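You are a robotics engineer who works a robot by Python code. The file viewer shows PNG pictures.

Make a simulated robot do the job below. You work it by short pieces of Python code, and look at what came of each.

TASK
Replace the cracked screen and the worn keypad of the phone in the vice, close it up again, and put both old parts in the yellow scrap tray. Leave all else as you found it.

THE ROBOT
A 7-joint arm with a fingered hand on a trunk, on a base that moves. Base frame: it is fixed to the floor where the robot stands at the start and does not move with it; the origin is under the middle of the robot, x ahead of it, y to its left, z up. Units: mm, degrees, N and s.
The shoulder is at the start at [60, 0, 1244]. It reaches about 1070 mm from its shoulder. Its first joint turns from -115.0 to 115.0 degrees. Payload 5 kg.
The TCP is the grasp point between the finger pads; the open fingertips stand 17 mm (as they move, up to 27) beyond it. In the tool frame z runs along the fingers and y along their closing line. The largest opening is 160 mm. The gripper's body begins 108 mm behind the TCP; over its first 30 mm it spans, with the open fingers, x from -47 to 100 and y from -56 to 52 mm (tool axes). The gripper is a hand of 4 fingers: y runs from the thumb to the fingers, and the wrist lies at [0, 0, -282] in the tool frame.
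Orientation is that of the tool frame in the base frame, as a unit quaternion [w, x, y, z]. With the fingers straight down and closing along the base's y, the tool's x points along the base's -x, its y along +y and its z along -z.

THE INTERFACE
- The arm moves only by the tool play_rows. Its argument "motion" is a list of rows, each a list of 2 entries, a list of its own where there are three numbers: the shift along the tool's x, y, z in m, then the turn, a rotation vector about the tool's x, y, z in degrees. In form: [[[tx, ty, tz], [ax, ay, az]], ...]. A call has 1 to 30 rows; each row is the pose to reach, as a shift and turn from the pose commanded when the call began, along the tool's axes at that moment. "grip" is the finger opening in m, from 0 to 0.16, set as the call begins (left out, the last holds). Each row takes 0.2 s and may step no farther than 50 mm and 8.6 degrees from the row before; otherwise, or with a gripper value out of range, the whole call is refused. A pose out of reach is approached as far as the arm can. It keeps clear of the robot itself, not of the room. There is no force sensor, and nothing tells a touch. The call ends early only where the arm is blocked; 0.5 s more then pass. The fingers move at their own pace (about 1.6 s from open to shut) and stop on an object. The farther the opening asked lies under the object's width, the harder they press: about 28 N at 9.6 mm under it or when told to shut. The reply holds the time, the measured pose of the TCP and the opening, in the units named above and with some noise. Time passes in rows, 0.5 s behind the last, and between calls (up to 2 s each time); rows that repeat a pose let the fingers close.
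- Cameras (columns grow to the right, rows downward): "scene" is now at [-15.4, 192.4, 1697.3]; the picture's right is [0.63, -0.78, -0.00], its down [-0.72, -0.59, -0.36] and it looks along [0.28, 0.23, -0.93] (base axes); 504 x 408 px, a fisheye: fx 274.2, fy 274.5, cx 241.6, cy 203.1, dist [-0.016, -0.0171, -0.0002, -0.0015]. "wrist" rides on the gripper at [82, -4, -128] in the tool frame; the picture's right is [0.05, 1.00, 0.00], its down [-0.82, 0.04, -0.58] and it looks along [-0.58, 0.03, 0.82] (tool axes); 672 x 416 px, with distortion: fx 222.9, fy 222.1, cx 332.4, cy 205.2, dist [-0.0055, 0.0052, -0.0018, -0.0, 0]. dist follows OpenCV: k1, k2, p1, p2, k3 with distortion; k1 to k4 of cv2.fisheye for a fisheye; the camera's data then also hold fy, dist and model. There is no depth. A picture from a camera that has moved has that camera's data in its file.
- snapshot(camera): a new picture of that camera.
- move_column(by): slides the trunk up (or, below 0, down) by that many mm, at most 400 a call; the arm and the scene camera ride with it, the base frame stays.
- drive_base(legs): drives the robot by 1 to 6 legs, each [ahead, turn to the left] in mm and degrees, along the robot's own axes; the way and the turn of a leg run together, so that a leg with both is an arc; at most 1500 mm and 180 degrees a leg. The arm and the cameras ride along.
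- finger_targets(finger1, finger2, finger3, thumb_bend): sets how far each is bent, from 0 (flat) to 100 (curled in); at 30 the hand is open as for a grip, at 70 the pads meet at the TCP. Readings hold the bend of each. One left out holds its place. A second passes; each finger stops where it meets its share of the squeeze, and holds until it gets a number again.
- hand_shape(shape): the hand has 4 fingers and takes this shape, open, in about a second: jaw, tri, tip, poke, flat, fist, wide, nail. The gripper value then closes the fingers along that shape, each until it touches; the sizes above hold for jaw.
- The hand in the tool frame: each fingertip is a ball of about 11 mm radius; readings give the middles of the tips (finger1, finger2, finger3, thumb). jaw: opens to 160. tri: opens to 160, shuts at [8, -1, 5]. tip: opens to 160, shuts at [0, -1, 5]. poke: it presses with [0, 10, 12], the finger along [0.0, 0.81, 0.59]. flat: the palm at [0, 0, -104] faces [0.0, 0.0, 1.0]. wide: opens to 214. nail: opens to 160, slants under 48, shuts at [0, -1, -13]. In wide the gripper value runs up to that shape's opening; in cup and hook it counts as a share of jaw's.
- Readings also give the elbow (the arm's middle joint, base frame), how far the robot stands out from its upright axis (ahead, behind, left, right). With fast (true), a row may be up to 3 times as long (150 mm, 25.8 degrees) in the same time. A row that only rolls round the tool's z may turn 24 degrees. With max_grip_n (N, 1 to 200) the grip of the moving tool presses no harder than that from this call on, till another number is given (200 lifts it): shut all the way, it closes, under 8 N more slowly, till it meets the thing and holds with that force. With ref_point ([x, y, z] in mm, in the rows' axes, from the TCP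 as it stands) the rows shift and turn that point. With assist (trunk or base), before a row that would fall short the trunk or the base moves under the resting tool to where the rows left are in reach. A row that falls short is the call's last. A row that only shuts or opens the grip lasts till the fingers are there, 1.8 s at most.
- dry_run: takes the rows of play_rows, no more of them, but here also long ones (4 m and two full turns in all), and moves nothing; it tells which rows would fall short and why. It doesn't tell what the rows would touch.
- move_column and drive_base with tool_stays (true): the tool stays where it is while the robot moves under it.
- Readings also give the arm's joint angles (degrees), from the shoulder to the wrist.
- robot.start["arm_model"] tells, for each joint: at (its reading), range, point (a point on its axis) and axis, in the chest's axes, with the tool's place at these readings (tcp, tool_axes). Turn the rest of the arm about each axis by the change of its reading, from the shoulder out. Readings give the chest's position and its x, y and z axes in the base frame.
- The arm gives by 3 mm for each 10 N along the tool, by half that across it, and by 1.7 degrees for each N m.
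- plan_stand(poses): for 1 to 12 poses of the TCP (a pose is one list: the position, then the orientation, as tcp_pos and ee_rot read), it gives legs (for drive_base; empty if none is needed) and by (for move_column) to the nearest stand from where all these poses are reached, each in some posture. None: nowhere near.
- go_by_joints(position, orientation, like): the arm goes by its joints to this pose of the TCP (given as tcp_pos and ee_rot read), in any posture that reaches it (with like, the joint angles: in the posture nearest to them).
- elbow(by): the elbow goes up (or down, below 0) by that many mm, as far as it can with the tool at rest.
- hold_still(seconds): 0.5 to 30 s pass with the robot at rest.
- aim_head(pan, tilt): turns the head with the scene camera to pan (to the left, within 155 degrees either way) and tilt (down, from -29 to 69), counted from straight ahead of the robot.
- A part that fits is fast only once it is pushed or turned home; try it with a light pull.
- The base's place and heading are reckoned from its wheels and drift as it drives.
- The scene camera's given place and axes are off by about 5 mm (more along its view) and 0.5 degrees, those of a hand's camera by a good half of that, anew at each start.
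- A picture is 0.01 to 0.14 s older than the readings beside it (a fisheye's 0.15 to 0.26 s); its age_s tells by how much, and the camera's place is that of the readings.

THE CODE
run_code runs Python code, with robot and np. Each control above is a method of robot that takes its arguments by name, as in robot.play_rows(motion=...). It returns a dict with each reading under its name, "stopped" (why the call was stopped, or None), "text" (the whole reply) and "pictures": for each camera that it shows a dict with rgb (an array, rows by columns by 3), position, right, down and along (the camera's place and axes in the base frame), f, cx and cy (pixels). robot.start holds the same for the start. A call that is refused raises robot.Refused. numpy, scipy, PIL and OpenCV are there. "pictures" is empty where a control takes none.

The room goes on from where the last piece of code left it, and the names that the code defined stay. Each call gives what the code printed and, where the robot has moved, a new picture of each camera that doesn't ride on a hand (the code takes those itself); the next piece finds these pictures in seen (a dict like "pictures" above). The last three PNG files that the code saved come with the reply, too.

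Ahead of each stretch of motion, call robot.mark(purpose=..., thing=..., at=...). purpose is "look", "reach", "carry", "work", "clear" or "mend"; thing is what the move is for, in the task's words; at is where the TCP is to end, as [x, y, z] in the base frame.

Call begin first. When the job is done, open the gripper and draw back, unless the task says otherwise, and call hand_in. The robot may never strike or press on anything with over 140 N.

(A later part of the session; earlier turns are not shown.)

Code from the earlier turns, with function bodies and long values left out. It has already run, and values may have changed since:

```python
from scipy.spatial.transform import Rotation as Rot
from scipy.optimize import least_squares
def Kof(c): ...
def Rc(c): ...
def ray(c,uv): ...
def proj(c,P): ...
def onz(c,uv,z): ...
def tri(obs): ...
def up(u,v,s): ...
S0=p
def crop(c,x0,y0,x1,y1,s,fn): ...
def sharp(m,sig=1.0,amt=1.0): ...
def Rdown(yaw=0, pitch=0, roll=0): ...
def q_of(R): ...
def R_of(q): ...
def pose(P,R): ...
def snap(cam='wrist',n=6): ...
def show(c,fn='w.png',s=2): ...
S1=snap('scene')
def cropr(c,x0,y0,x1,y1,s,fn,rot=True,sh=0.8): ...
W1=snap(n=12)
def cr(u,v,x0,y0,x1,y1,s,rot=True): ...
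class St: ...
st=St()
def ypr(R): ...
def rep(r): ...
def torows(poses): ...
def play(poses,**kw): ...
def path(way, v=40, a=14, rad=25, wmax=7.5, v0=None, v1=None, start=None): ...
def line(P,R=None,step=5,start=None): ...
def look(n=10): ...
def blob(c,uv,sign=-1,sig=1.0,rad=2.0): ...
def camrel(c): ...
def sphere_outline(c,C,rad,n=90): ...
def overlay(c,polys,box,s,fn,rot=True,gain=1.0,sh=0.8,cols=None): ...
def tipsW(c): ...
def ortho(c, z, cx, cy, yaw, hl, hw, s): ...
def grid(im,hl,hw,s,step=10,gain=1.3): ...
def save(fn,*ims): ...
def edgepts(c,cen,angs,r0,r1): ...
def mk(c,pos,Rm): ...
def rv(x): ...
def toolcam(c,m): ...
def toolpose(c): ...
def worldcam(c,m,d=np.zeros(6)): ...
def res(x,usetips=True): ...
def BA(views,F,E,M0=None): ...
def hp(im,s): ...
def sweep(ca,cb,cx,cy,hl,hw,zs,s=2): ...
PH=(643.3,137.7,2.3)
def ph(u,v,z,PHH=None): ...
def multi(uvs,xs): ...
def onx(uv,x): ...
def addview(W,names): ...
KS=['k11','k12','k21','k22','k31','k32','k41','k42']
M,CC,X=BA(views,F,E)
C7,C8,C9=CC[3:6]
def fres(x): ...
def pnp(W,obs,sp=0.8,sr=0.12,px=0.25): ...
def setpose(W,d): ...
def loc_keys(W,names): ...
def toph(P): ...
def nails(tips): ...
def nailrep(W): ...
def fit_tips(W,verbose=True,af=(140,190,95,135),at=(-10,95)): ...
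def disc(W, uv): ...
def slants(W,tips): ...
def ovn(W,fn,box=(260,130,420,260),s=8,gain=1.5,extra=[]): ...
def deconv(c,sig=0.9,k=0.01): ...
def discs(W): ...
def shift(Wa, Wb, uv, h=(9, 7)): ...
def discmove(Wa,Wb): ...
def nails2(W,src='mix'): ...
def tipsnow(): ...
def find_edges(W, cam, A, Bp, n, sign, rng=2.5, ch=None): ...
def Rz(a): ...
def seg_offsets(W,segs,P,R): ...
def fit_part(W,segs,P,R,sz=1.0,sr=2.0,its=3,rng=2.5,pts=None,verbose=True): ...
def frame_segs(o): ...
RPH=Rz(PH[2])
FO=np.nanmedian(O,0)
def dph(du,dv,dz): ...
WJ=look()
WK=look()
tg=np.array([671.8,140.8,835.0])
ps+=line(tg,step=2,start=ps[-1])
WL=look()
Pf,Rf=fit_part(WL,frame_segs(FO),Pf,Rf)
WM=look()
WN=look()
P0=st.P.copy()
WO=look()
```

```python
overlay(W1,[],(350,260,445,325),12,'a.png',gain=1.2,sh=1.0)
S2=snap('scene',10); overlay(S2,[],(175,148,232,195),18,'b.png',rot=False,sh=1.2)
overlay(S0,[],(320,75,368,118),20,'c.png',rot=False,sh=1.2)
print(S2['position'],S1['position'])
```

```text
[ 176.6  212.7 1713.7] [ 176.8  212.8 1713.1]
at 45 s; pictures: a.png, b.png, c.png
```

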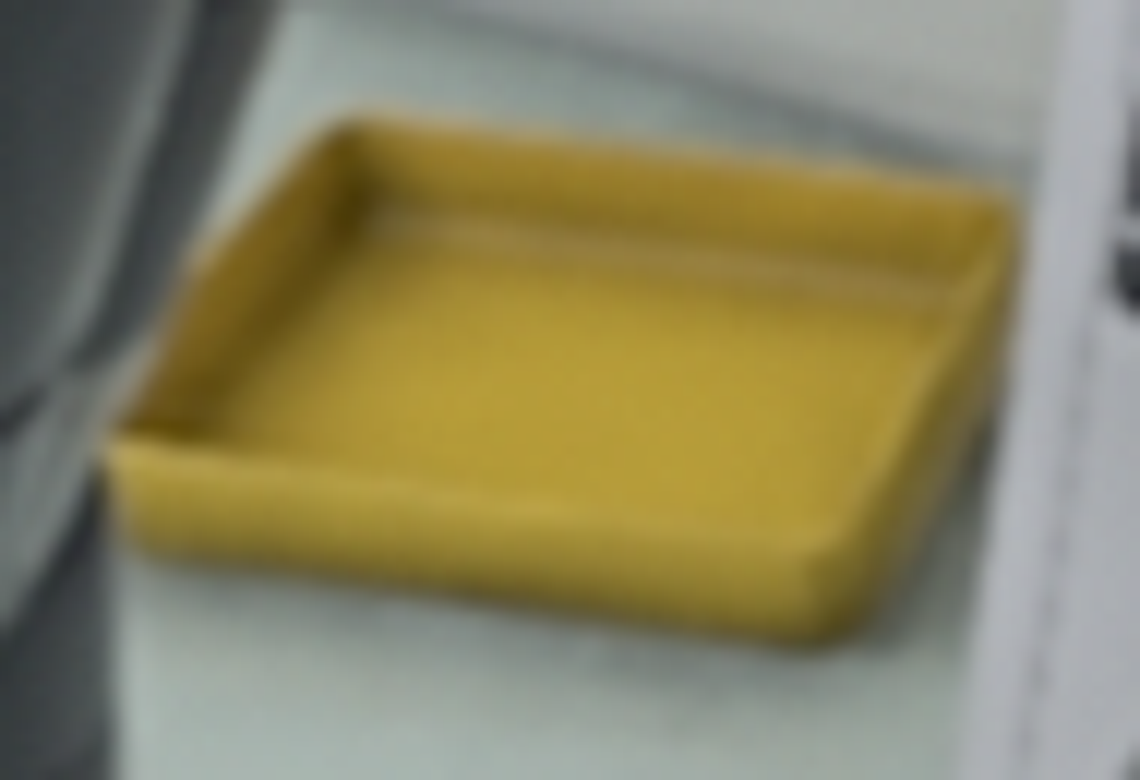

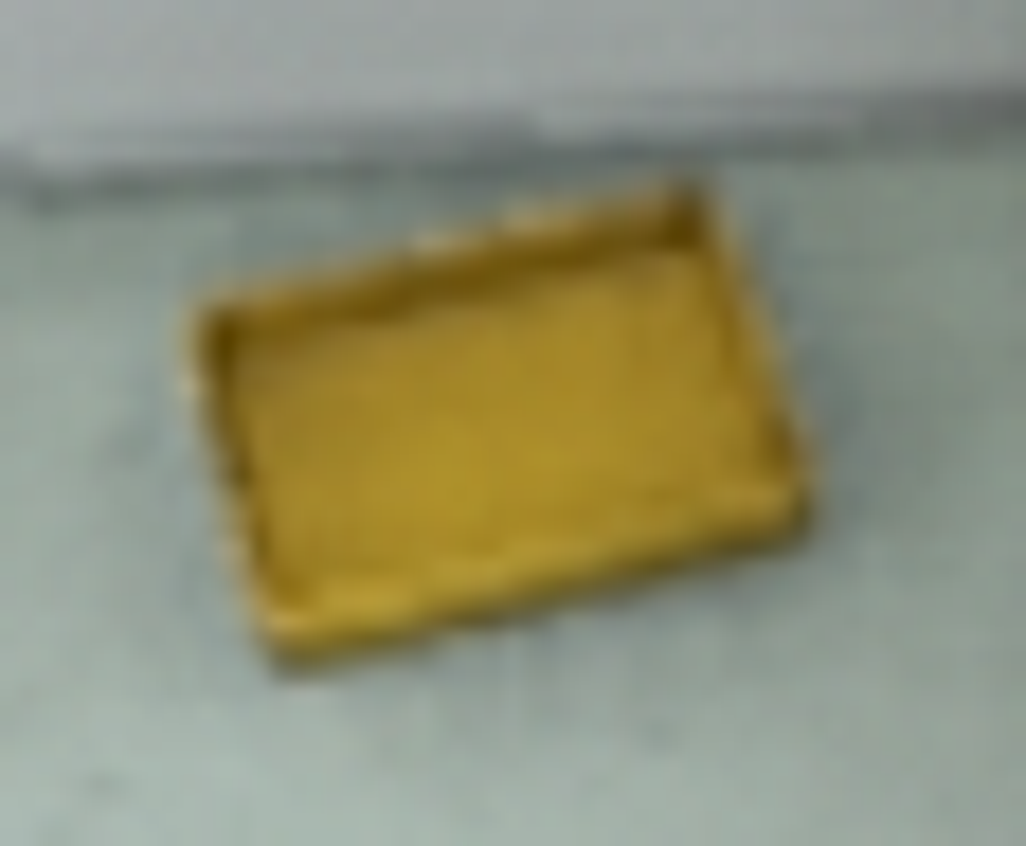

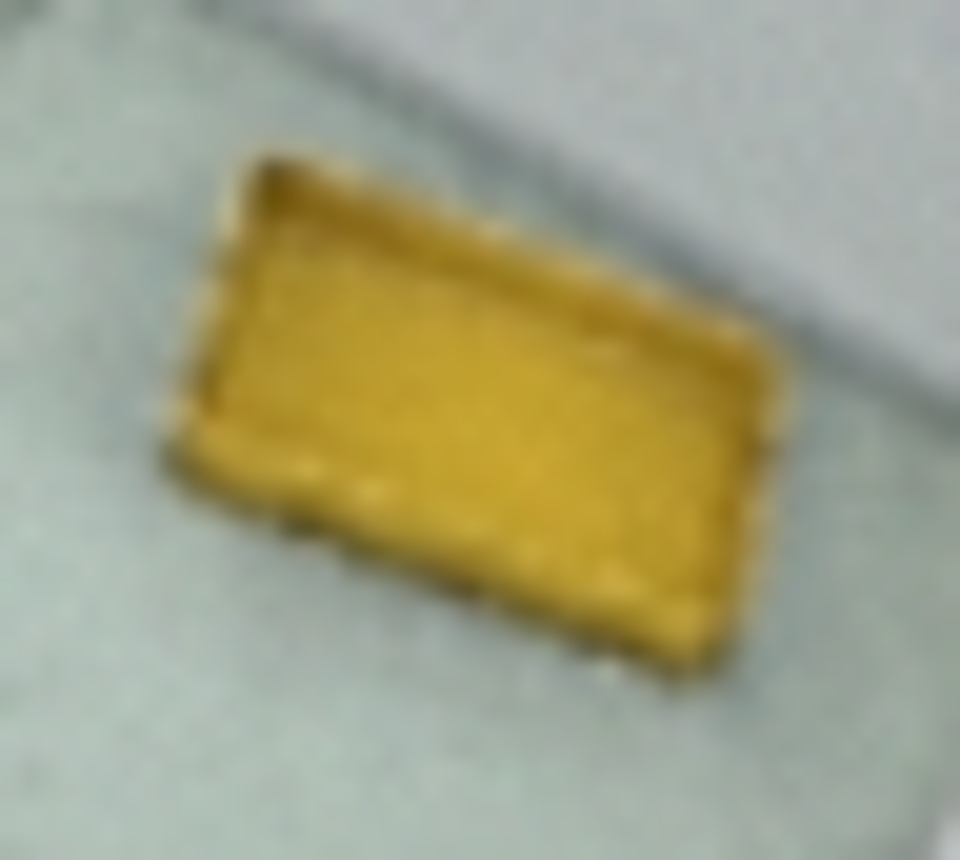

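```python
Bt=(350,260,445,325,12);Bs=(175,148,232,195,18)
for n,a,b in (('FL',(345,112),(182,300)),('FR',(1022,195),(712,168)),('NR',(832,550),(812,480)),('NL',(98,440),(262,622))):
    print(n,tri([(CC[0],cr(*a,*Bt)),(S2,cr(*b,*Bs,rot=False))])[0],onz(CC[0],cr(*a,*Bt),825))
print('bottom NR',onz(CC[0],cr(830,655,*Bt),799.5),'NL',onz(CC[0],cr(135,560,*Bt),799.5))
for z in (815,820,825,830): print(z,onz(CC[0],cr(832,550,*Bt),z))
print('poster left edge', onz(CC[0],up(738,460,2),800))
for pit in (0,8,15):
    print(pit,robot.dry_run(motion=torows([(np.array([968,365,880.]),Rdown(17,pit,8)),(np.array([968,365,808.]),Rdown(17,pit,8))]))['text'])
```

```text
FL [1026.13  457.43  815.82] [[1013.61  442.74  825.  ]]
FR [1064.54  324.09  817.8 ] [[1052.25  315.9   825.  ]]
NR [962.73 294.85 813.65] [[950.65 283.96 825.  ]]
NL [926.26 426.83 810.37] [[914.7  407.08 825.  ]]
bottom NR [[953.66 291.5  799.5 ]] NL [[915.   411.85 799.5 ]]
815 [[960.96 293.44 815.  ]]
820 [[955.8 288.7 820. ]]
825 [[950.65 283.96 825.  ]]
830 [[945.49 279.22 830.  ]]
poster left edge [[871.15 217.06 800.  ]]
0 every row is in reach
fingertips at the last pose, as now bent (base frame): [[912.0, 446.0, 817.0], [962.0, 385.0, 822.0], [969.0, 464.0, 816.0], [976.0, 338.0, 817.0]]
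8 every row is in reach
fingertips at the last pose, as now bent (base frame): [[911.0, 446.0, 812.0], [960.0, 385.0, 821.0], [968.0, 464.0, 820.0], [975.0, 338.0, 817.0]]
15 every row is in reach
fingertips at the last pose, as now bent (base frame): [[911.0, 446.0, 809.0], [959.0, 384.0, 821.0], [966.0, 463.0, 823.0], [974.0, 338.0, 817.0]]
at 45 s; pictures: scene
```

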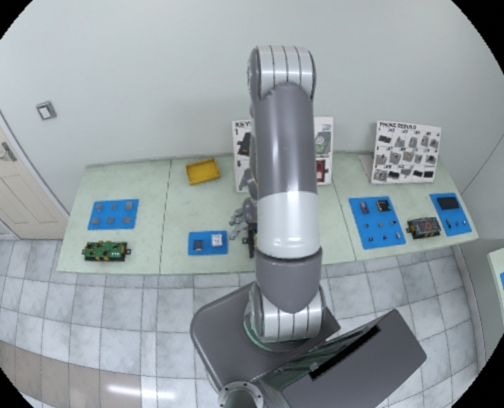

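```python
RT=Rdown(17,7,9); tg=np.array([1003,382,846.])
ps=path([(st.P+[0,0,32],None),((850,345,885),Rdown(14,4,6)),(tg+[-6,-2,26],RT),(tg,RT)],v=44,a=14,rad=45)
print(len(ps),robot.dry_run(motion=torows(ps+[(tg+[0,0,-39],RT)]))['text'])
robot.mark(purpose='carry',thing='cracked screen',at=[1003,382,807.5])
r=play(ps)
WP=look(); setpose(WP,np.zeros(6)); show(WP,'b.png')
save('a.png',*[grid(ortho(WP['cam'],z,987,367,17,80,100,3.5),80,100,3.5,step=20) for z in (821,802)])
```

```text
14 every row is in reach
fingertips at the last pose, as now bent (base frame): [[946.0, 463.0, 814.0], [996.0, 401.0, 821.0], [1003.0, 481.0, 820.0], [1010.0, 355.0, 815.0]]
t 47.9 tcp [1003.   381.1  845.4] ypr [16.91  6.9   8.85] | cmd [1003.  382.  846.] [17.  7.  9.] gap 23.8 stop None
  tips [[30.3, 95.1, 4.2], [-0.2, 22.9, -10.9], [-30.6, 95.0, 5.5], [0.1, -25.8, -12.7]] bend [27.0, 69.0, 27.0, 54.0] chest z 1244.1 q [16.0, 74.8, 11.4, 49.8, -17.5, 57.7, -108.2]
true tcp [1002.24  381.11  845.01] [16.87  6.83  8.95] minus cmd [-0.76 -0.89 -0.99] [-0.13 -0.17 -0.05]
at 48 s; pictures: scene, b.png, a.png
```

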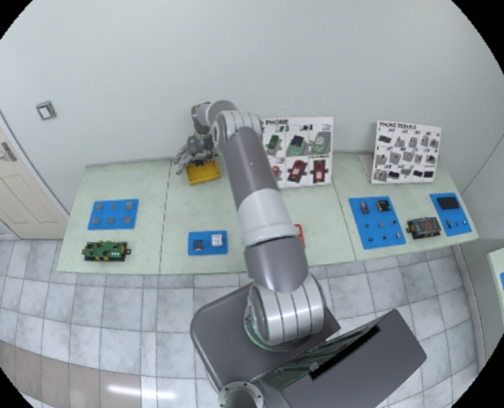

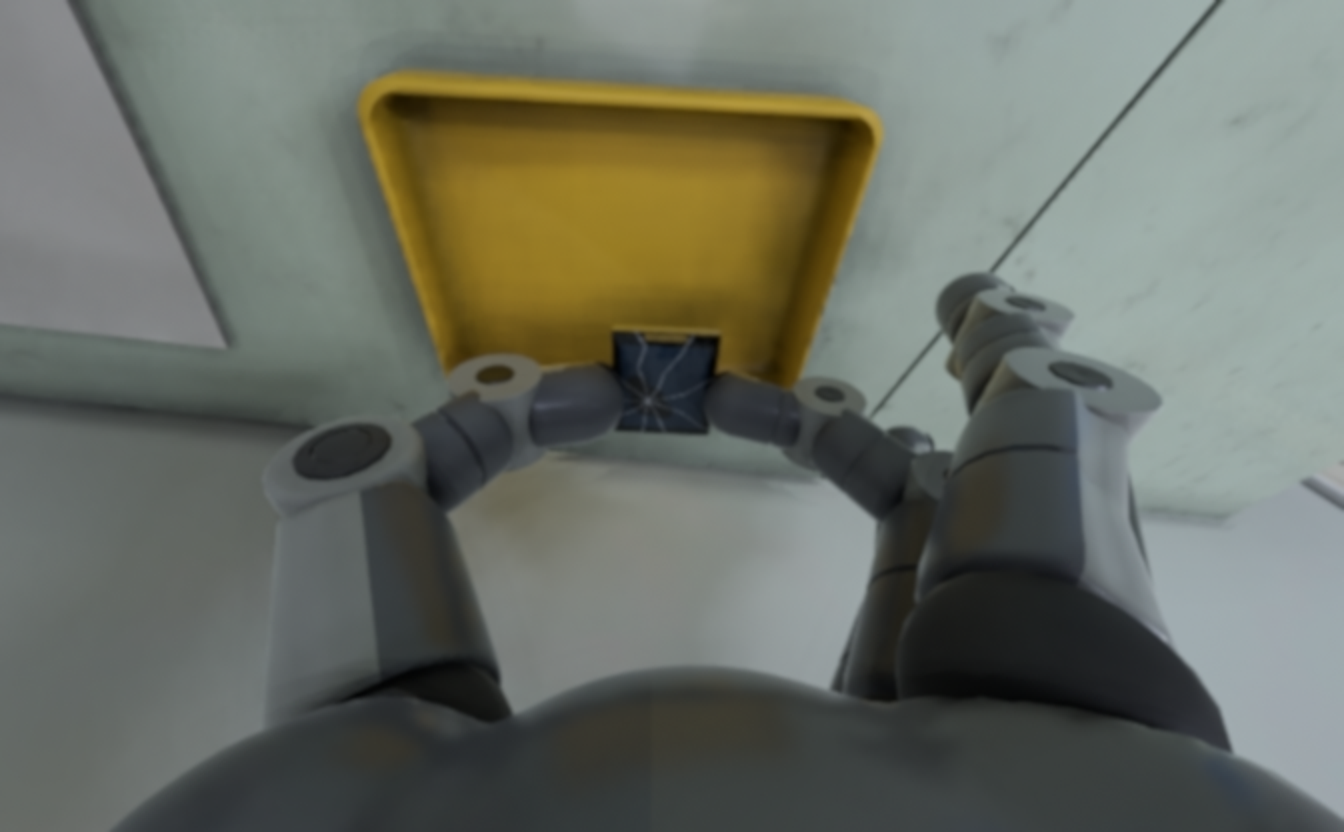

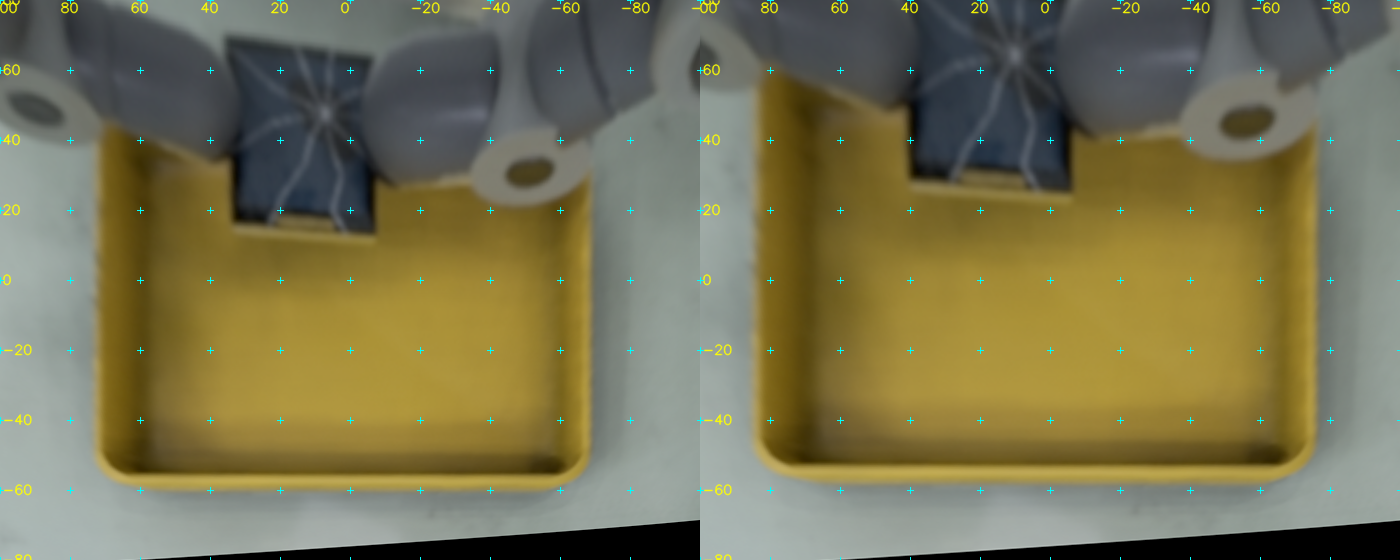

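```python
tg=np.array([1000,382,808.3])
r=play(path([(tg,None)],v=12,a=4,v1=1.5))
WQ=look(); setpose(WQ,np.zeros(6))
robot.mark(purpose='clear',thing='cracked screen',at=list(tg))
r=play([(st.P,st.R)],grip=0.032)
WR=look(); overlay(WQ,[],(200,80,480,260),4,'a.png',gain=1.3); overlay(WR,[],(200,80,480,260),4,'b.png',gain=1.3)
```

```text
t 49.4 tcp [1001.1  381.7  807.6] ypr [16.91  6.9   8.85] | cmd [1000.   382.   808.3] [17.  7.  9.] gap 24.3 stop None
  tips [[30.3, 95.1, 4.2], [-0.2, 22.9, -10.9], [-30.6, 95.0, 5.5], [0.1, -25.8, -12.7]] bend [27.0, 69.0, 27.0, 54.0] chest z 1244.2 q [15.8, 79.0, 11.5, 47.5, -17.2, 55.4, -107.7]
true tcp [999.48 382.   807.82] [16.85  6.91  8.94] minus cmd [-0.52  0.   -0.48] [-0.15 -0.09 -0.06]
t 50.4 tcp [1000.6  381.4  807.3] ypr [16.91  6.99  8.72] | cmd [1000.   382.   808.3] [17.  7.  9.] gap 31.0 stop None
  tips [[30.3, 95.1, 4.2], [0.7, 27.1, -10.9], [-30.6, 95.0, 5.5], [1.0, -28.5, -14.3]] bend [27.0, 67.0, 27.0, 52.0] chest z 1244.2 q [15.8, 78.9, 11.5, 47.7, -17.2, 55.2, -107.7]
at 50 s; pictures: scene, a.png, b.png
```

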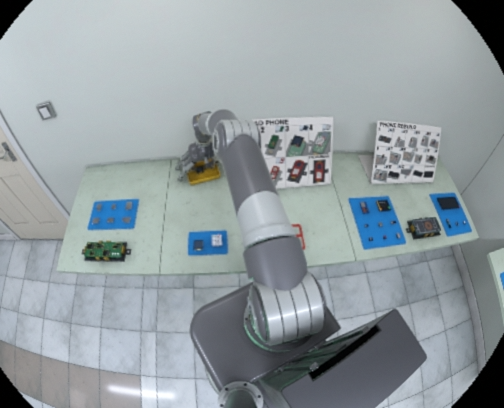

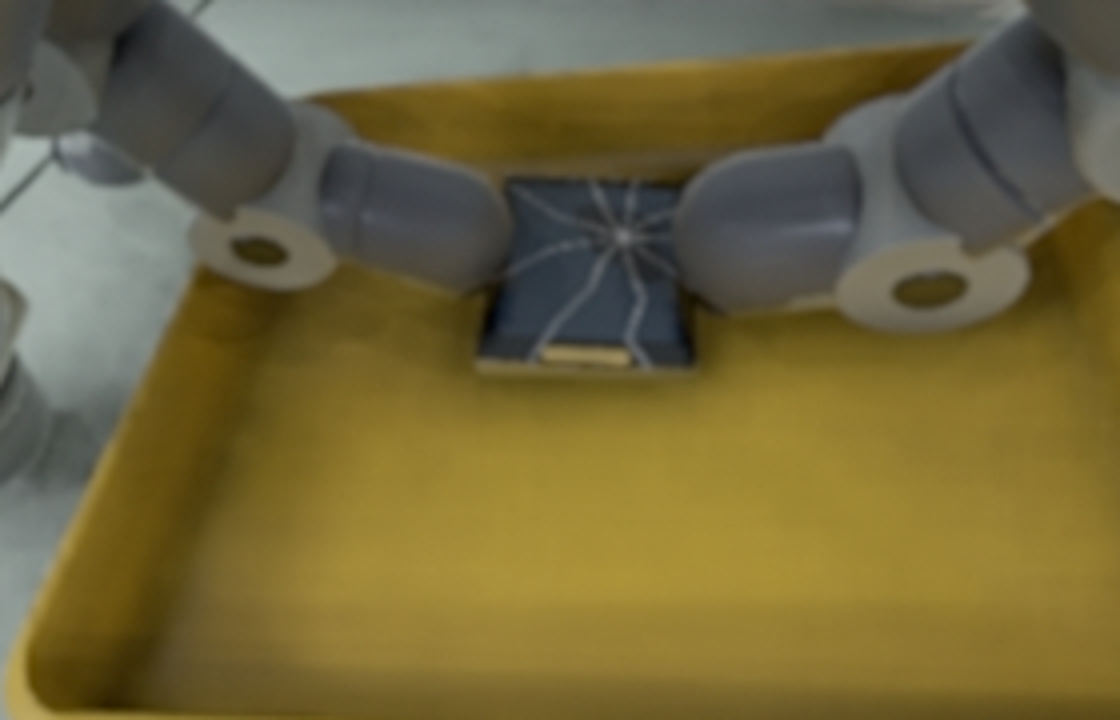

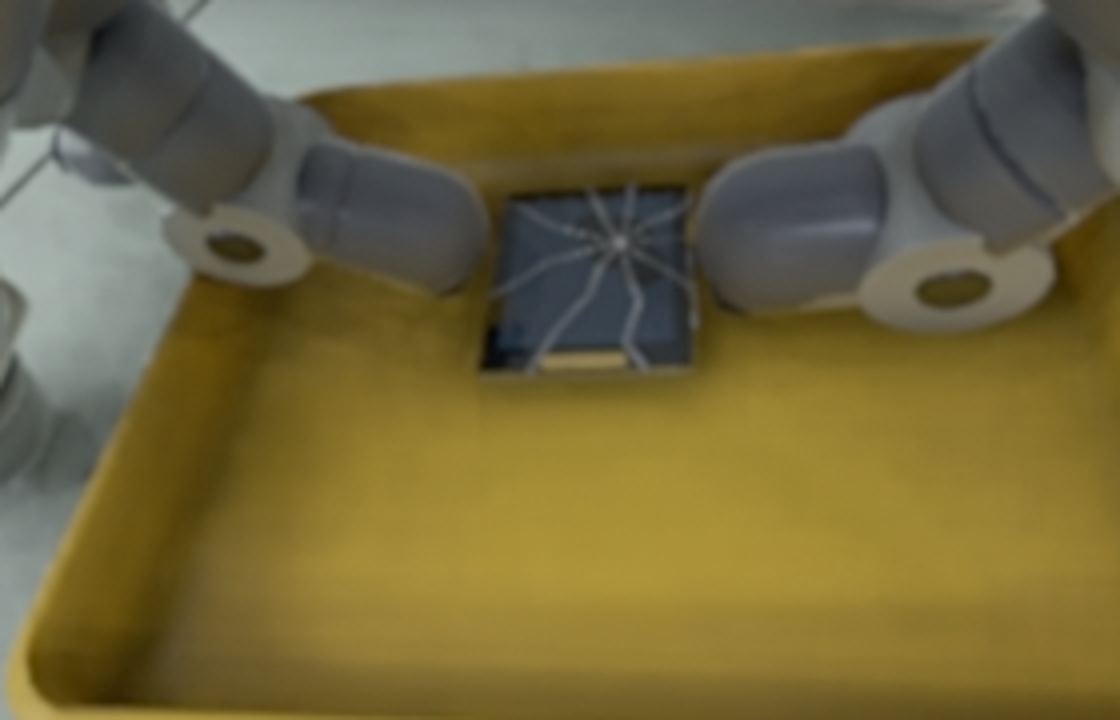

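```python
Bw1=(490,70,620,190,9);Bw2=(440,85,640,200,7);Bw9=(470,80,672,190,7)
NS={}
for n,a,b,c in (('tab',(274,445),(391,503),(192,642)),('NL',(197,405),(258,512),(18,655)),('FL',(480,178),(466,233),(335,290)),('FR',(612,265),(688,243),(612,300)),('NR',(338,500),(510,516),(342,660)),
                ('riserFR',(688,212),(718,188),None),('k41',(707,505),(932,350),(893,447)),('k42',(757,543),(1022,354),(1000,452)),('k11',(866,350),None,(1032,237)),('k12',(920,385),None,(1122,240))):
    ob=[(cc,cr(*uv,*bb)) for cc,uv,bb in ((CC[0],a,Bw1),(CC[1],b,Bw2),(C9,c,Bw9)) if uv]
    NS[n],e=tri(ob); print(n,NS[n],e)
save('a.png',*[grid(ortho(c,813.5,630,325,2.3,55,75,3.5),55,75,3.5,step=10) for c in (CC[0],C9)])
```

```text
tab [602.91 360.37 814.3 ] [array([ 0.1, -0. ]), array([0.3, 0.2]), array([-0.5, -0.2])]
NL [600.61 376.62 813.96] [array([0.3, 0.1]), array([0.2, 0.3]), array([-0.8, -0.3])]
FL [639.66 378.62 814.12] [array([0.3, 0.1]), array([0.2, 0.1]), array([-1. , -0.1])]
FR [641.24 346.84 813.58] [array([-0.3, -0.2]), array([0.4, 0.2]), array([ 0. , -0.1])]
NR [602.7  345.51 813.06] [array([-0.1, -0.2]), array([0.6, 0.1]), array([-0.4,  0.2])]
riserFR [651.36 351.33 809.44] [array([0.3, 0.2]), array([-0.4, -0.2])]
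k41 [627.47 299.62 816.13] [array([0.6, 0.4]), array([-0.5, -0.5]), array([-0.6,  0.3])]
k42 [627.88 287.01 817.  ] [array([0.1, 0. ]), array([-0. , -0.3]), array([-0.2,  0.4])]
k11 [651.89 298.25 817.7 ] [array([-0.2, -0.2]), array([0.4, 0.1])]
k12 [652.44 287.05 817.73] [array([-0.1, -0.1]), array([0.3, 0.1])]
at 50 s; pictures: a.png
```

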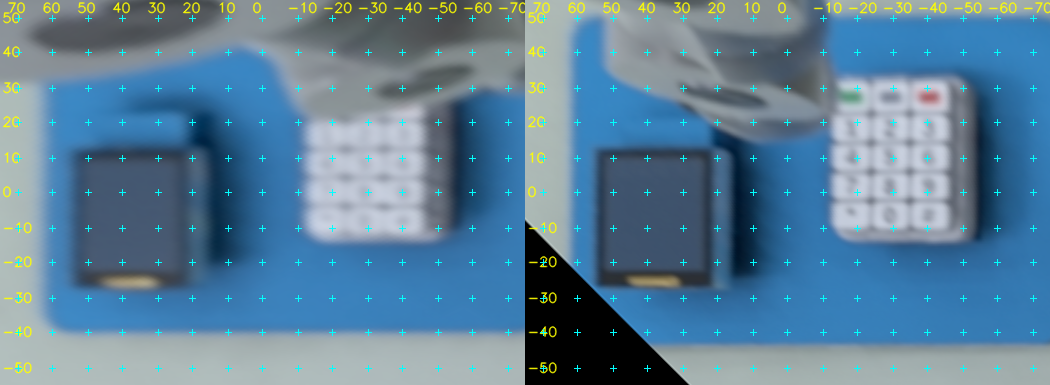

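```python
RG=Rdown(2.15,0,-1.0)
tg=np.array([621.6,363.3,825.0])
ps=path([(st.P+[0,0,62],None),((660,365,872),RG),(tg+[0,0,22],RG),(tg,RG)],v=44,a=14,rad=30)
print(len(ps),robot.dry_run(motion=torows(ps))['text'])
robot.mark(purpose='reach',thing='new screen',at=[621.6,363.3,810.7])
r=play(ps,grip=0.032)
WS=look(); setpose(WS,np.zeros(6)); nails2(WS); show(WS,'b.png'); ovn(WS,'a.png',box=(230,110,420,260),s=7,gain=1.3)
```

```text
13 every row is in reach
fingertips at the last pose, as now bent (base frame): [[588.0, 456.0, 819.0], [621.0, 390.0, 835.0], [648.0, 459.0, 818.0], [623.0, 334.0, 839.0]]
t 53.5 tcp [620.6 364.2 822.5] ypr [ 2.18 -0.02 -0.92] | cmd [621.6 363.3 825. ] [ 2.15 -0.   -1.  ] gap 31.7 stop None
  tips [[29.9, 123.7, -14.6], [0.7, 27.1, -10.9], [-29.7, 124.4, -14.7], [1.0, -28.5, -14.3]] bend [2.0, 67.0, 1.0, 52.0] chest z 1242.0 q [-8.9, 45.7, -0.9, 123.8, -4.0, 12.7, -59.3]
true tcp [620.43 363.51 822.49] [ 2.15 -0.05 -0.92] minus cmd [-1.17  0.21 -2.51] [ 0.   -0.05  0.08]
centres [  0.    26.57 -10.61] [  0.   -28.6  -13.92] nails tool [ 0.   21.57 -0.26] [  0.   -22.6   -1.12]
   nails phone [-13.73 248.12 822.4 ] [-13.84 203.97 823.98]
at 53 s; pictures: scene, b.png, a.png
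```

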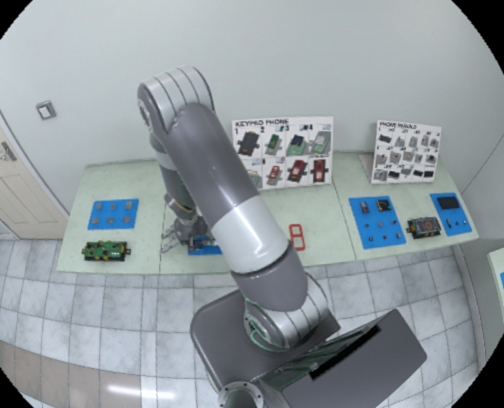

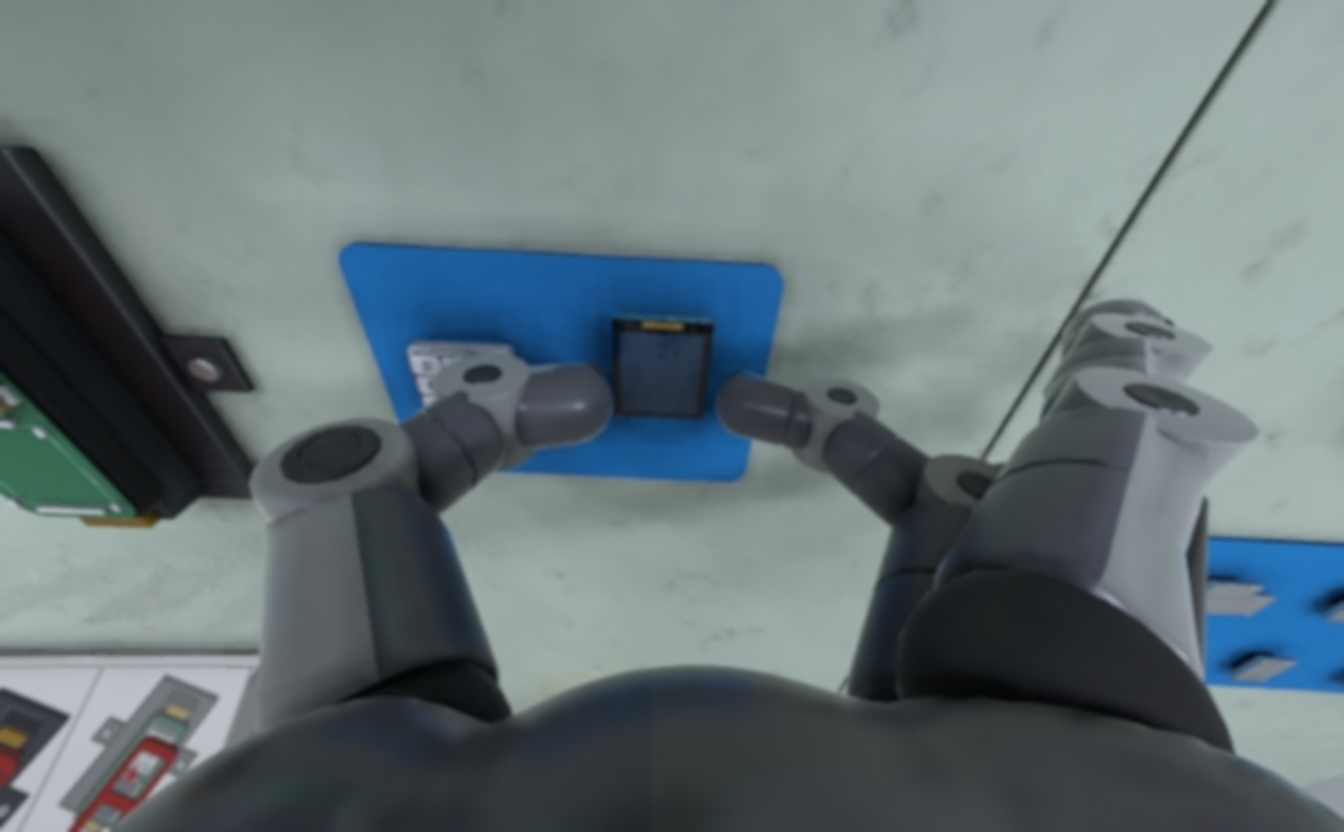

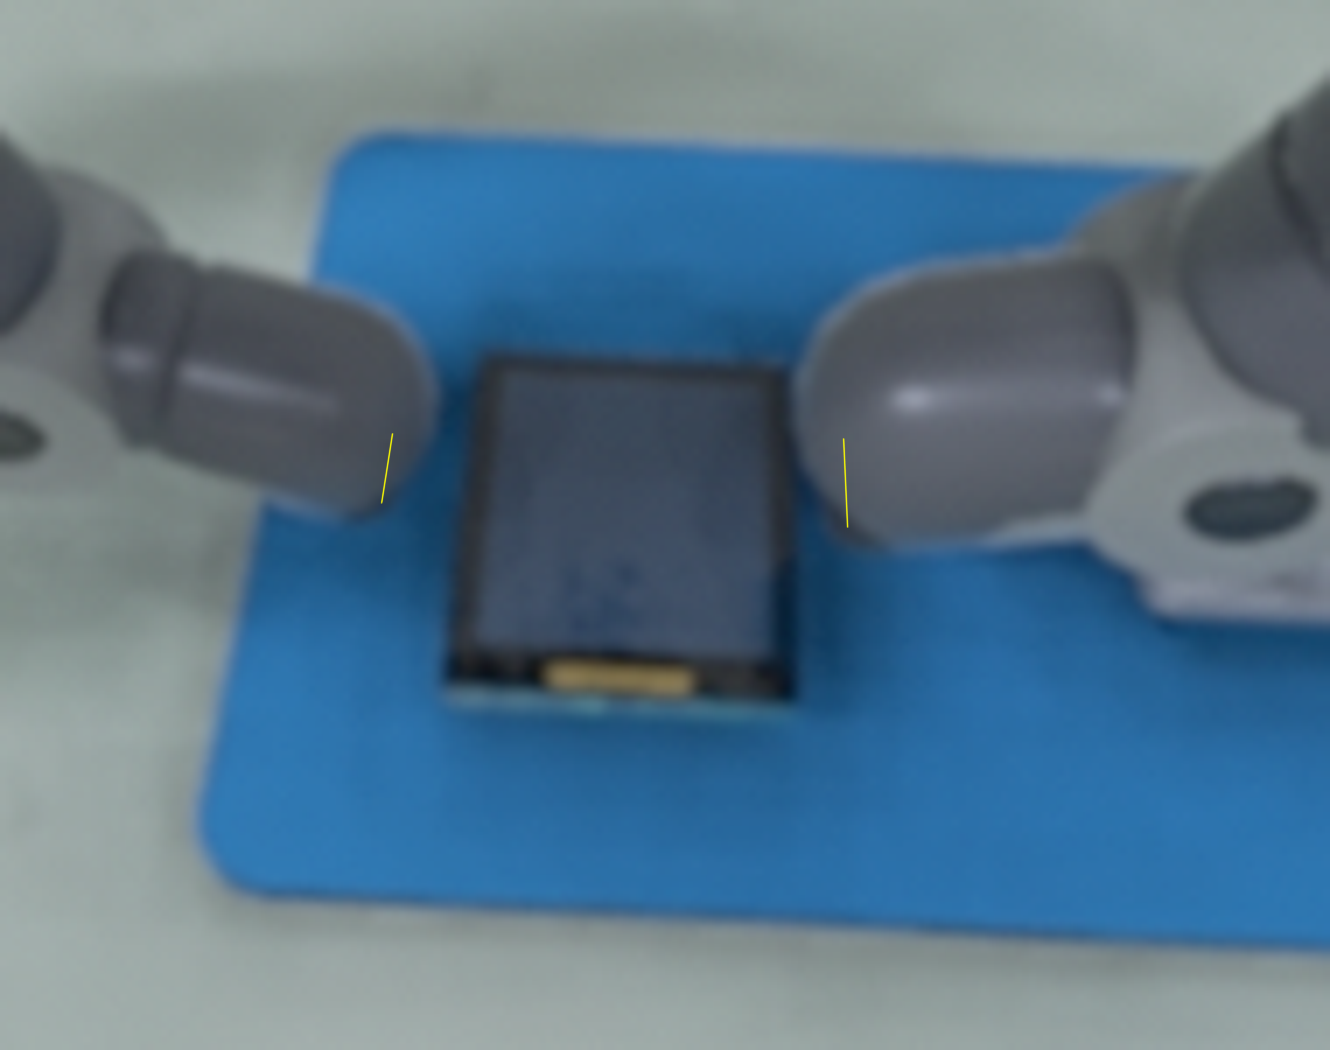

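```python
def seg_offsets(W,segs,P,R,rng=2.0):
    cam=W['cam']; o=[]
    for sg in segs:
        A=np.array(sg[0],float);Bp=np.array(sg[1],float); e=find_edges(W,cam,P+R@A,P+R@Bp,12,sg[2],rng,ch=sg[3] if len(sg)>3 else None)
        if len(e)<3: o.append(np.nan); continue
        dd=ray(cam,e)@R; c0=R.T@(cam['position']-P); Q=c0+dd*((A[2]-c0[2])/dd[:,2])[:,None]
        k=0 if abs(A[0]-Bp[0])<1e-6 else 1; o.append(np.median(Q[:,k]))
    return np.array(o)
def fit_part(W,segs,P,R,sz=1.0,sr=2.0,its=3,rng=2.5,pts=None,verbose=True):
    cam=W['cam']; x=np.zeros(6)
    for it in range(its):
        Pc,Rcur=P+x[:3],R@rv(x[3:]); ob=[]
        for sg in segs:
            A=np.array(sg[0],float);Bp=np.array(sg[1],float); e=find_edges(W,cam,Pc+Rcur@A,Pc+Rcur@Bp,max(3,int(np.linalg.norm(Bp-A)/2)),sg[2],rng if it==0 else 1.5,ch=sg[3] if len(sg)>3 else None)
            if len(e): ob.append((A,Bp,e))
        def f(x):
            Pc,Rcur=P+x[:3],R@rv(x[3:]); o=[x[:2]/10,[x[2]/sz],x[3:5]/sr,[x[5]/10]]
            for A,Bp,e in ob:
                a,b=proj(cam,[Pc+Rcur@A,Pc+Rcur@Bp]); t=(b-a)/np.linalg.norm(b-a); o.append(((e-a)@[-t[1],t[0]])/0.3)
            for Q,uv in (pts or []): o.append((proj(cam,Pc+Rcur@np.array(Q,float))[0]-uv)/0.2)
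            return np.concatenate(o)
        s=least_squares(f,x,loss='cauchy',f_scale=1.5); x=s.x
    Pc,Rcur=P+x[:3],R@rv(x[3:]); sd=np.sqrt(np.diag(np.linalg.inv(s.jac.T@s.jac)))
    e=Rot.from_matrix(Rz(-PH[2])@Rcur).as_euler('xyz',degrees=True)
    if verbose: print('part at phone',toph(Pc),'rot xyz',e,'sd',sd,'res',round(0.3*np.sqrt(np.median(f(x)[6:]**2)),2),'n',len(f(x))-6,'| in tool',W['R'].T@(Pc-W['P']))
    W['polys']=[proj(cam,[Pc+Rcur@np.array(sg[0],float),Pc+Rcur@np.array(sg[1],float)]) for sg in segs]
    return Pc,Rcur
BL=(0,0.3,1.0);GB=(0,0.7,0.7);RD=(1,0.5,-0.8)
def screen_segs(o,top=14):
    an,af,al,ar,Un,Uf,Vl,Vr,tl,tr,tf=o
    return [((an,-13,0),(an,-8.5,0),-1,BL),((af,-12,0),(af,12,0),1,BL),((-13,al,0),(top,al,0),-1,BL),((-13,ar,0),(top,ar,0),1,BL),
            ((Un,-15.5,0),(Un,-9.5,0),1,GB),((Uf,-15,0),(Uf,15,0),-1,GB),((-17,Vl,0),(min(top,0)-6,Vl,0),1,GB),((-17,Vr,0),(min(top,0)-6,Vr,0),-1,GB),
            ((-18.5,tl,0),(-17.5,tl,0),-1,RD),((-18.5,tr,0),(-17.5,tr,0),1,RD),((tf,-5,0),(tf,5,0),1,RD),
            ((an,8.5,0),(an,13,0),-1,BL),((Un,9.5,0),(Un,15.5,0),1,GB)]
SSEAT=ph(27.9,-0.15,838.9)
o0=[-15.6,17.5,14.1,-14.1,-19.6,19.3,16.7,-16.7,6.3,-6.3,-16.4]
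O=np.array([seg_offsets(W,screen_segs(o0),SSEAT,RPH) for W in (WL,WM,WJ,WK)]); print(O)
PS0=np.array([621.1,361.8,813.7])
Ps,Rs=fit_part(WS,screen_segs(o0),PS0,RPH,sr=0.3)
print(seg_offsets(WS,screen_segs(o0),Ps,Rs))
overlay(WS,WS['polys'],(290,145,375,220),13,'a.png',gain=1.4)
```

```text
[[-15.02  16.7   14.   -13.95 -19.82  19.24  17.29 -17.01   5.92  -6.42 -16.61 -15.26 -19.82]
 [-14.96  16.67  14.04 -14.17 -19.79  19.2   17.26 -16.99   6.19  -6.29 -16.54 -15.3  -19.71]
 [-14.97  16.37  13.92 -14.34 -19.43  19.98  16.89 -17.11   6.56  -6.51 -16.39 -15.18 -19.81]
 [-15.01  16.43  14.01 -14.04 -19.63  20.51  17.06 -16.92   6.71  -6.3  -16.45 -15.4  -20.26]]
part at phone [-13.31 224.5  815.22] rot xyz [ 0.07 -0.09 -0.17] sd [0.19 0.05 0.33 0.29 0.24 0.23] res 0.18 n 85 | in tool [-0.49 -1.93  7.3 ]
[-15.17  16.3   14.02 -14.07 -19.67  19.43  16.99 -16.74   6.9   -6.62 -16.66 -15.47 -19.6 ]
at 53 s; pictures: a.png
```

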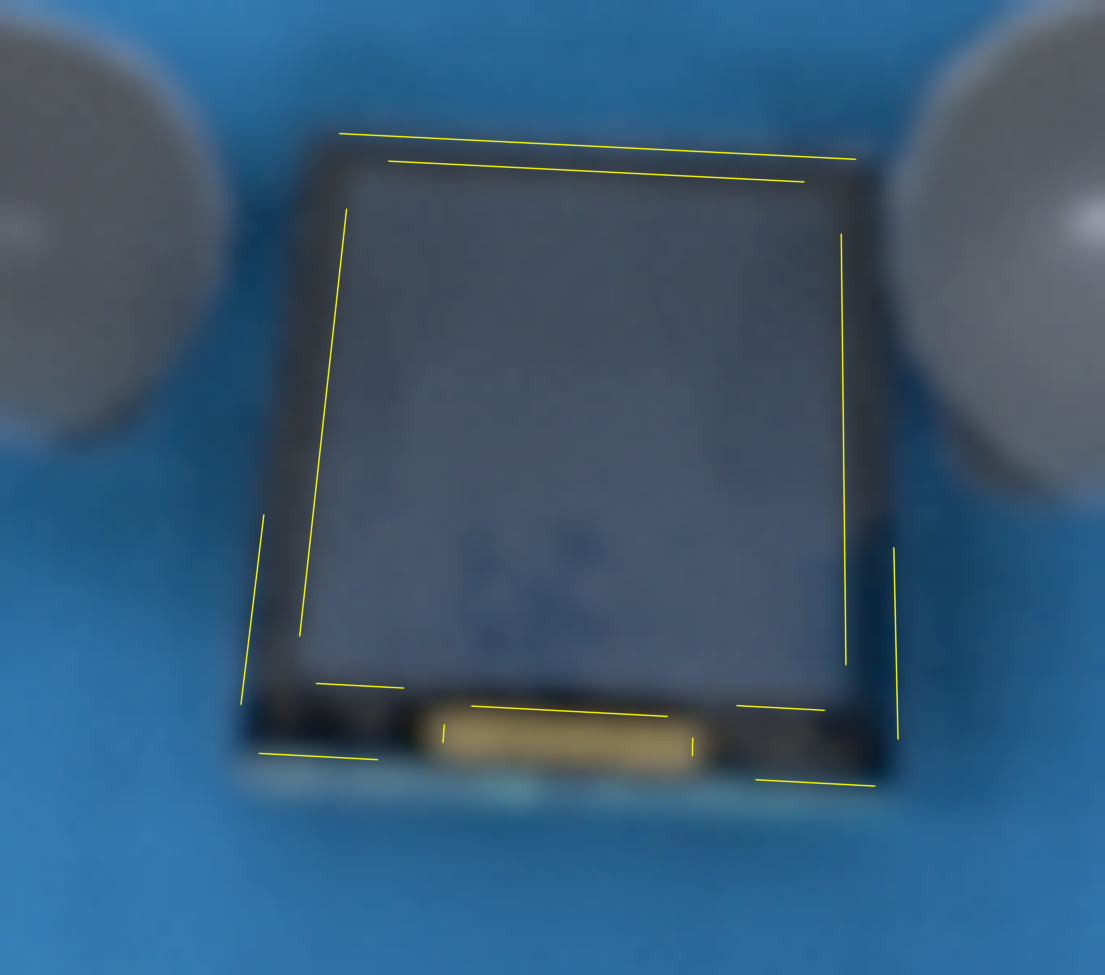

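```python
SO=[-15.15,16.6,14.03,-14.03,-19.75,19.3,17.05,-17.05,6.5,-6.5,-16.55]
for W in (WL,WM): fit_part(W,screen_segs(SO,8),SSEAT,RPH,sr=0.3)
fit_part(WN,screen_segs(SO,-2),SSEAT,RPH,sr=0.3)
fit_part(WO,screen_segs(SO,-2),SSEAT+WO['P']-WN['P'],RPH,sr=0.5)
Ps,Rs=fit_part(WS,screen_segs(SO),PS0,RPH,sr=0.3,sz=0.7); print(Ps)
```

```text
part at phone [ 27.98  -0.14 838.76] rot xyz [-0.03 -0.11  0.17] sd [0.22 0.06 0.34 0.28 0.25 0.26] res 0.16 n 71 | in tool [ 0.48 -1.54 -3.7 ]
part at phone [ 27.95  -0.07 838.83] rot xyz [0.01 0.04 0.1 ] sd [0.21 0.06 0.33 0.28 0.23 0.25] res 0.19 n 75 | in tool [ 0.63 -0.16 -2.75]
part at phone [ 28.25  -0.49 838.29] rot xyz [-0.07 -0.19  0.08] sd [0.24 0.09 0.38 0.3  0.28 0.36] res 0.22 n 65 | in tool [ 0.4 -0.7 -2.9]
part at phone [ 27.96  -1.62 850.81] rot xyz [-0.07 -1.12 -0.1 ] sd [0.32 0.1  0.52 0.46 0.45 0.36] res 0.19 n 56 | in tool [-0.14 -0.66 -2.23]
part at phone [-13.15 224.53 814.86] rot xyz [ 0.04 -0.23 -0.09] sd [0.21 0.05 0.36 0.28 0.3  0.22] res 0.21 n 86 | in tool [-0.65 -1.89  7.67]
[621.15 361.52 814.86]
at 53 s; pictures: none, as the robot has not moved
```

```python
tg=st.P+np.array([0.9,-1.0,-10.8])
r=play(line(tg,step=2.8))
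WT=look(); setpose(WT,np.zeros(6)); nails2(WT)
fit_part(WT,screen_segs(SO,4),Ps,Rs,sr=0.3,sz=0.7)
ovn(WT,'a.png',box=(230,110,420,260),s=7,gain=1.3,extra=WT['polys'])
def relmove(Wa,Wb,pts):
    # camera move between two near views from patches at known 3D points
    obs=[]
    for Q in pts:
        ua=proj(Wa['cam'],Q)[0]; ub=proj(Wb['cam'],Q)[0]
        a=ortho(Wa['cam'],Q[2],Q[0],Q[1],0,7,7,2).mean(2)
        def f(x):
            b=ortho(Wb['cam'],Q[2],Q[0]+x[0],Q[1]+x[1],0,7,7,2).mean(2); return ((b-b.mean())/b.std()-(a-a.mean())/a.std()).ravel()
        s=least_squares(f,[0.,0.],diff_step=None,x_scale=1,method='trf',jac=lambda x:np.stack([(f(x+d)-f(x-d))/0.4 for d in np.eye(2)*0.2],1))
        obs.append((np.array(Q),proj(Wb['cam'],np.array(Q)+[s.x[0],s.x[1],0])[0]))
    return obs
MATP=[onz(WS['cam'],up(u,v,2),801.5)[0] for u,v in ((345,248),(778,268),(743,478))]+[Ps+Rs@np.array([-18,0,0])]
print(MATP)
d,e=pnp(WT,relmove(WS,WT,MATP)); print(e); setpose(WT,d)
fit_part(WT,screen_segs(SO,4),Ps,Rs,sr=0.3,sz=0.7); print(WT['R'].T@(Ps-WT['P']))
```

```text
t 54.5 tcp [623.5 361.1 813.2] ypr [ 2.18 -0.02 -0.8 ] | cmd [622.5 362.3 814.2] [ 2.15 -0.   -1.  ] gap 31.7 stop None
  tips [[29.9, 123.7, -14.6], [0.7, 27.1, -10.9], [-29.7, 124.4, -14.7], [1.0, -28.5, -14.3]] bend [2.0, 67.0, 1.0, 52.0] chest z 1241.9 q [-8.4, 47.3, -0.8, 123.0, -4.0, 11.9, -59.3]
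true tcp [623.25 361.25 812.91] [ 2.19 -0.03 -0.87] minus cmd [ 0.75 -1.05 -1.29] [ 0.04 -0.03  0.13]
centres [  0.    26.51 -10.92] [  0.   -28.65 -14.45] nails tool [ 0.   21.51 -0.57] [  0.   -22.65  -1.65]
   nails phone [-11.02 245.68 813.15] [-11.1  201.54 814.9 ]
part at phone [-13.13 223.93 815.03] rot xyz [ 0.04 -0.37 -0.21] sd [0.2  0.07 0.33 0.29 0.25 0.29] res 0.21 n 76 | in tool [ 2.07 -0.28 -2.12]
[array([591.58, 254.5 , 801.5 ]), array([584.92, 397.8 , 801.5 ]), array([681.18, 404.27, 801.5 ]), array([603.16, 360.83, 814.79])]
0.2625188165855061
true tcp [623.33 361.76 812.54] [ 2.18  0.02 -0.86] minus cmd [ 0.83 -0.54 -1.66] [0.03 0.02 0.14]
part at phone [-13.1  224.43 814.76] rot xyz [ 0.03 -0.36 -0.23] sd [0.2  0.07 0.33 0.29 0.25 0.3 ] res 0.21 n 76 | in tool [ 2.13 -0.29 -2.22]
[ 2.18 -0.19 -2.31]
at 55 s; pictures: scene, a.png
```

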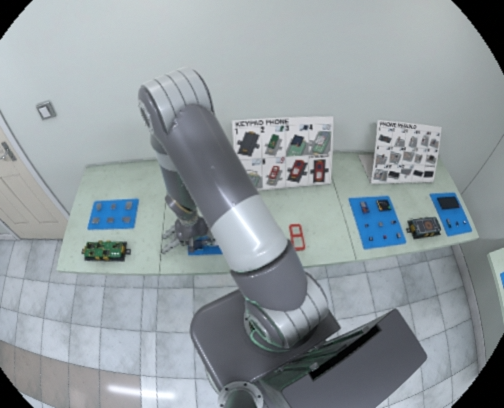

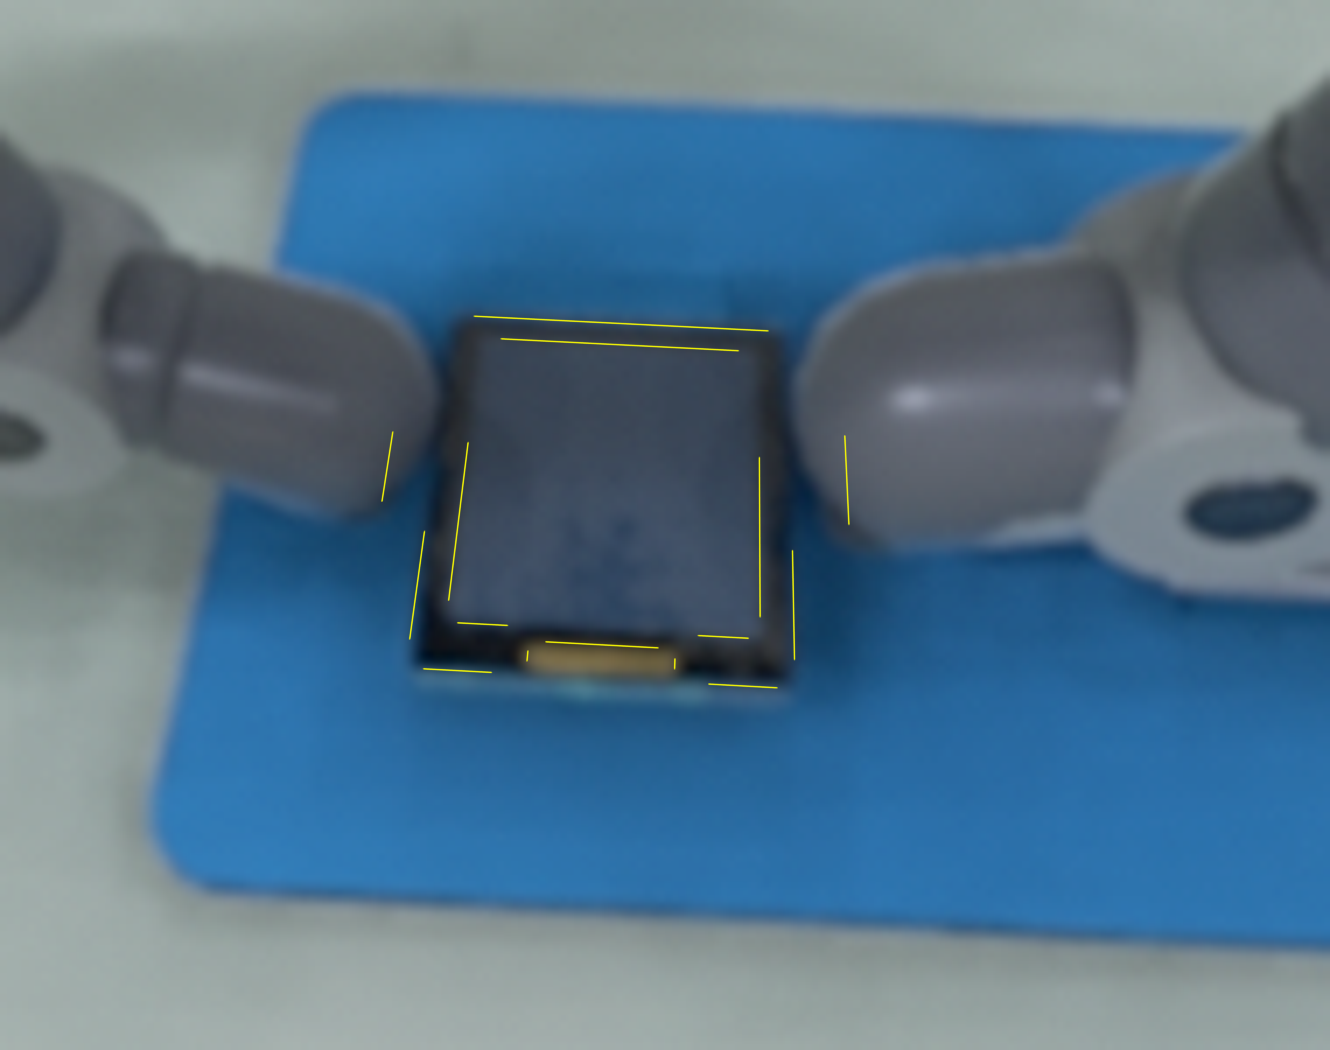

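```python
r=play([(st.P+np.array([-0.6,0,-1.3]),st.R)])
WU=look(); setpose(WU,np.zeros(6)); d,e=pnp(WU,relmove(WT,WU,MATP)); setpose(WU,d)
fit_part(WU,screen_segs(SO,4),Ps,Rs,sr=0.3,sz=0.7); zt=(WU['R'].T@(Ps-WU['P'])); print(zt)
if -4.3<zt[2]<-2.7:
    r=play([(st.P,st.R)],grip=0.0,max_grip_n=8)
    WV=look(); setpose(WV,np.zeros(6)); d,e=pnp(WV,relmove(WU,WV,MATP[:3])); setpose(WV,d); nails2(WV)
    fit_part(WV,screen_segs(SO,-2),Ps,Rs,sr=1,sz=0.7)
    ovn(WV,'a.png',box=(230,110,420,260),s=7,gain=1.3,extra=WV['polys'])
```

```text
t 54.9 tcp [621.2 362.  811.8] ypr [ 2.18 -0.02 -0.8 ] | cmd [621.9 362.3 812.9] [ 2.15 -0.   -1.  ] gap 31.7 stop None
  tips [[29.9, 123.7, -14.6], [0.7, 27.1, -10.9], [-29.7, 124.4, -14.7], [1.0, -28.5, -14.3]] bend [2.0, 67.0, 1.0, 52.0] chest z 1241.9 q [-8.5, 47.3, -0.8, 123.1, -3.9, 11.7, -59.2]
true tcp [621.81 361.81 812.26] [ 2.18 -0.03 -0.86] minus cmd [-0.09 -0.49 -0.64] [ 0.03 -0.03  0.14]
true tcp [622.42 361.89 812.37] [ 2.2   0.02 -0.87] minus cmd [ 0.52 -0.41 -0.53] [0.05 0.02 0.13]
part at phone [-13.23 224.32 814.91] rot xyz [ 0.07 -0.17 -0.17] sd [0.18 0.06 0.28 0.28 0.22 0.27] res 0.17 n 76 | in tool [ 1.36 -0.57 -2.54]
[ 1.28 -0.36 -2.48]
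at 55 s; pictures: scene
```

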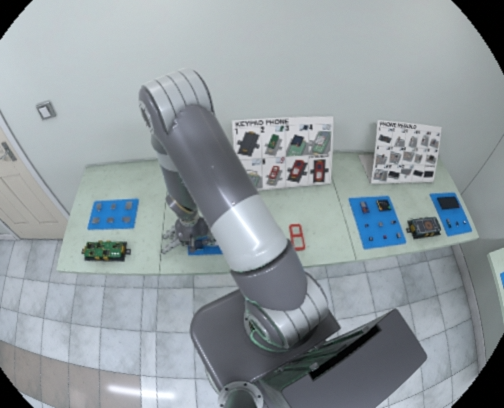

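```python
WU2=look(); setpose(WU2,np.zeros(6)); d,e=pnp(WU2,relmove(WT,WU2,MATP)); setpose(WU2,d)
fit_part(WU2,screen_segs(SO,4),Ps,Rs,sr=0.3,sz=0.7); zt=(WU2['R'].T@(Ps-WU2['P'])); print(zt)
# direct comparison with the old screen just before its pinch
for W,P_ in ((WM,SSEAT),(WU2,Ps)):
    print(seg_offsets(W,screen_segs(SO,4),P_,RPH))
```

```text
true tcp [621.81 361.81 812.26] [ 2.18 -0.03 -0.86] minus cmd [-0.09 -0.49 -0.64] [ 0.03 -0.03  0.14]
true tcp [622.42 361.89 812.37] [ 2.21  0.02 -0.87] minus cmd [ 0.52 -0.41 -0.53] [0.06 0.02 0.13]
part at phone [-13.25 224.29 814.94] rot xyz [ 0.02 -0.17 -0.3 ] sd [0.18 0.06 0.29 0.28 0.22 0.27] res 0.18 n 76 | in tool [ 1.38 -0.6  -2.56]
[ 1.28 -0.36 -2.49]
[-14.95  16.67  14.09 -14.32 -19.79  19.2   17.26 -16.98   6.2   -6.29 -16.55 -15.28 -19.69]
[-15.18  16.48  13.91 -14.36 -19.77  19.38  16.79 -17.02   6.67  -6.82 -16.75 -15.35 -19.58]
at 55 s; pictures: none, as the robot has not moved
```

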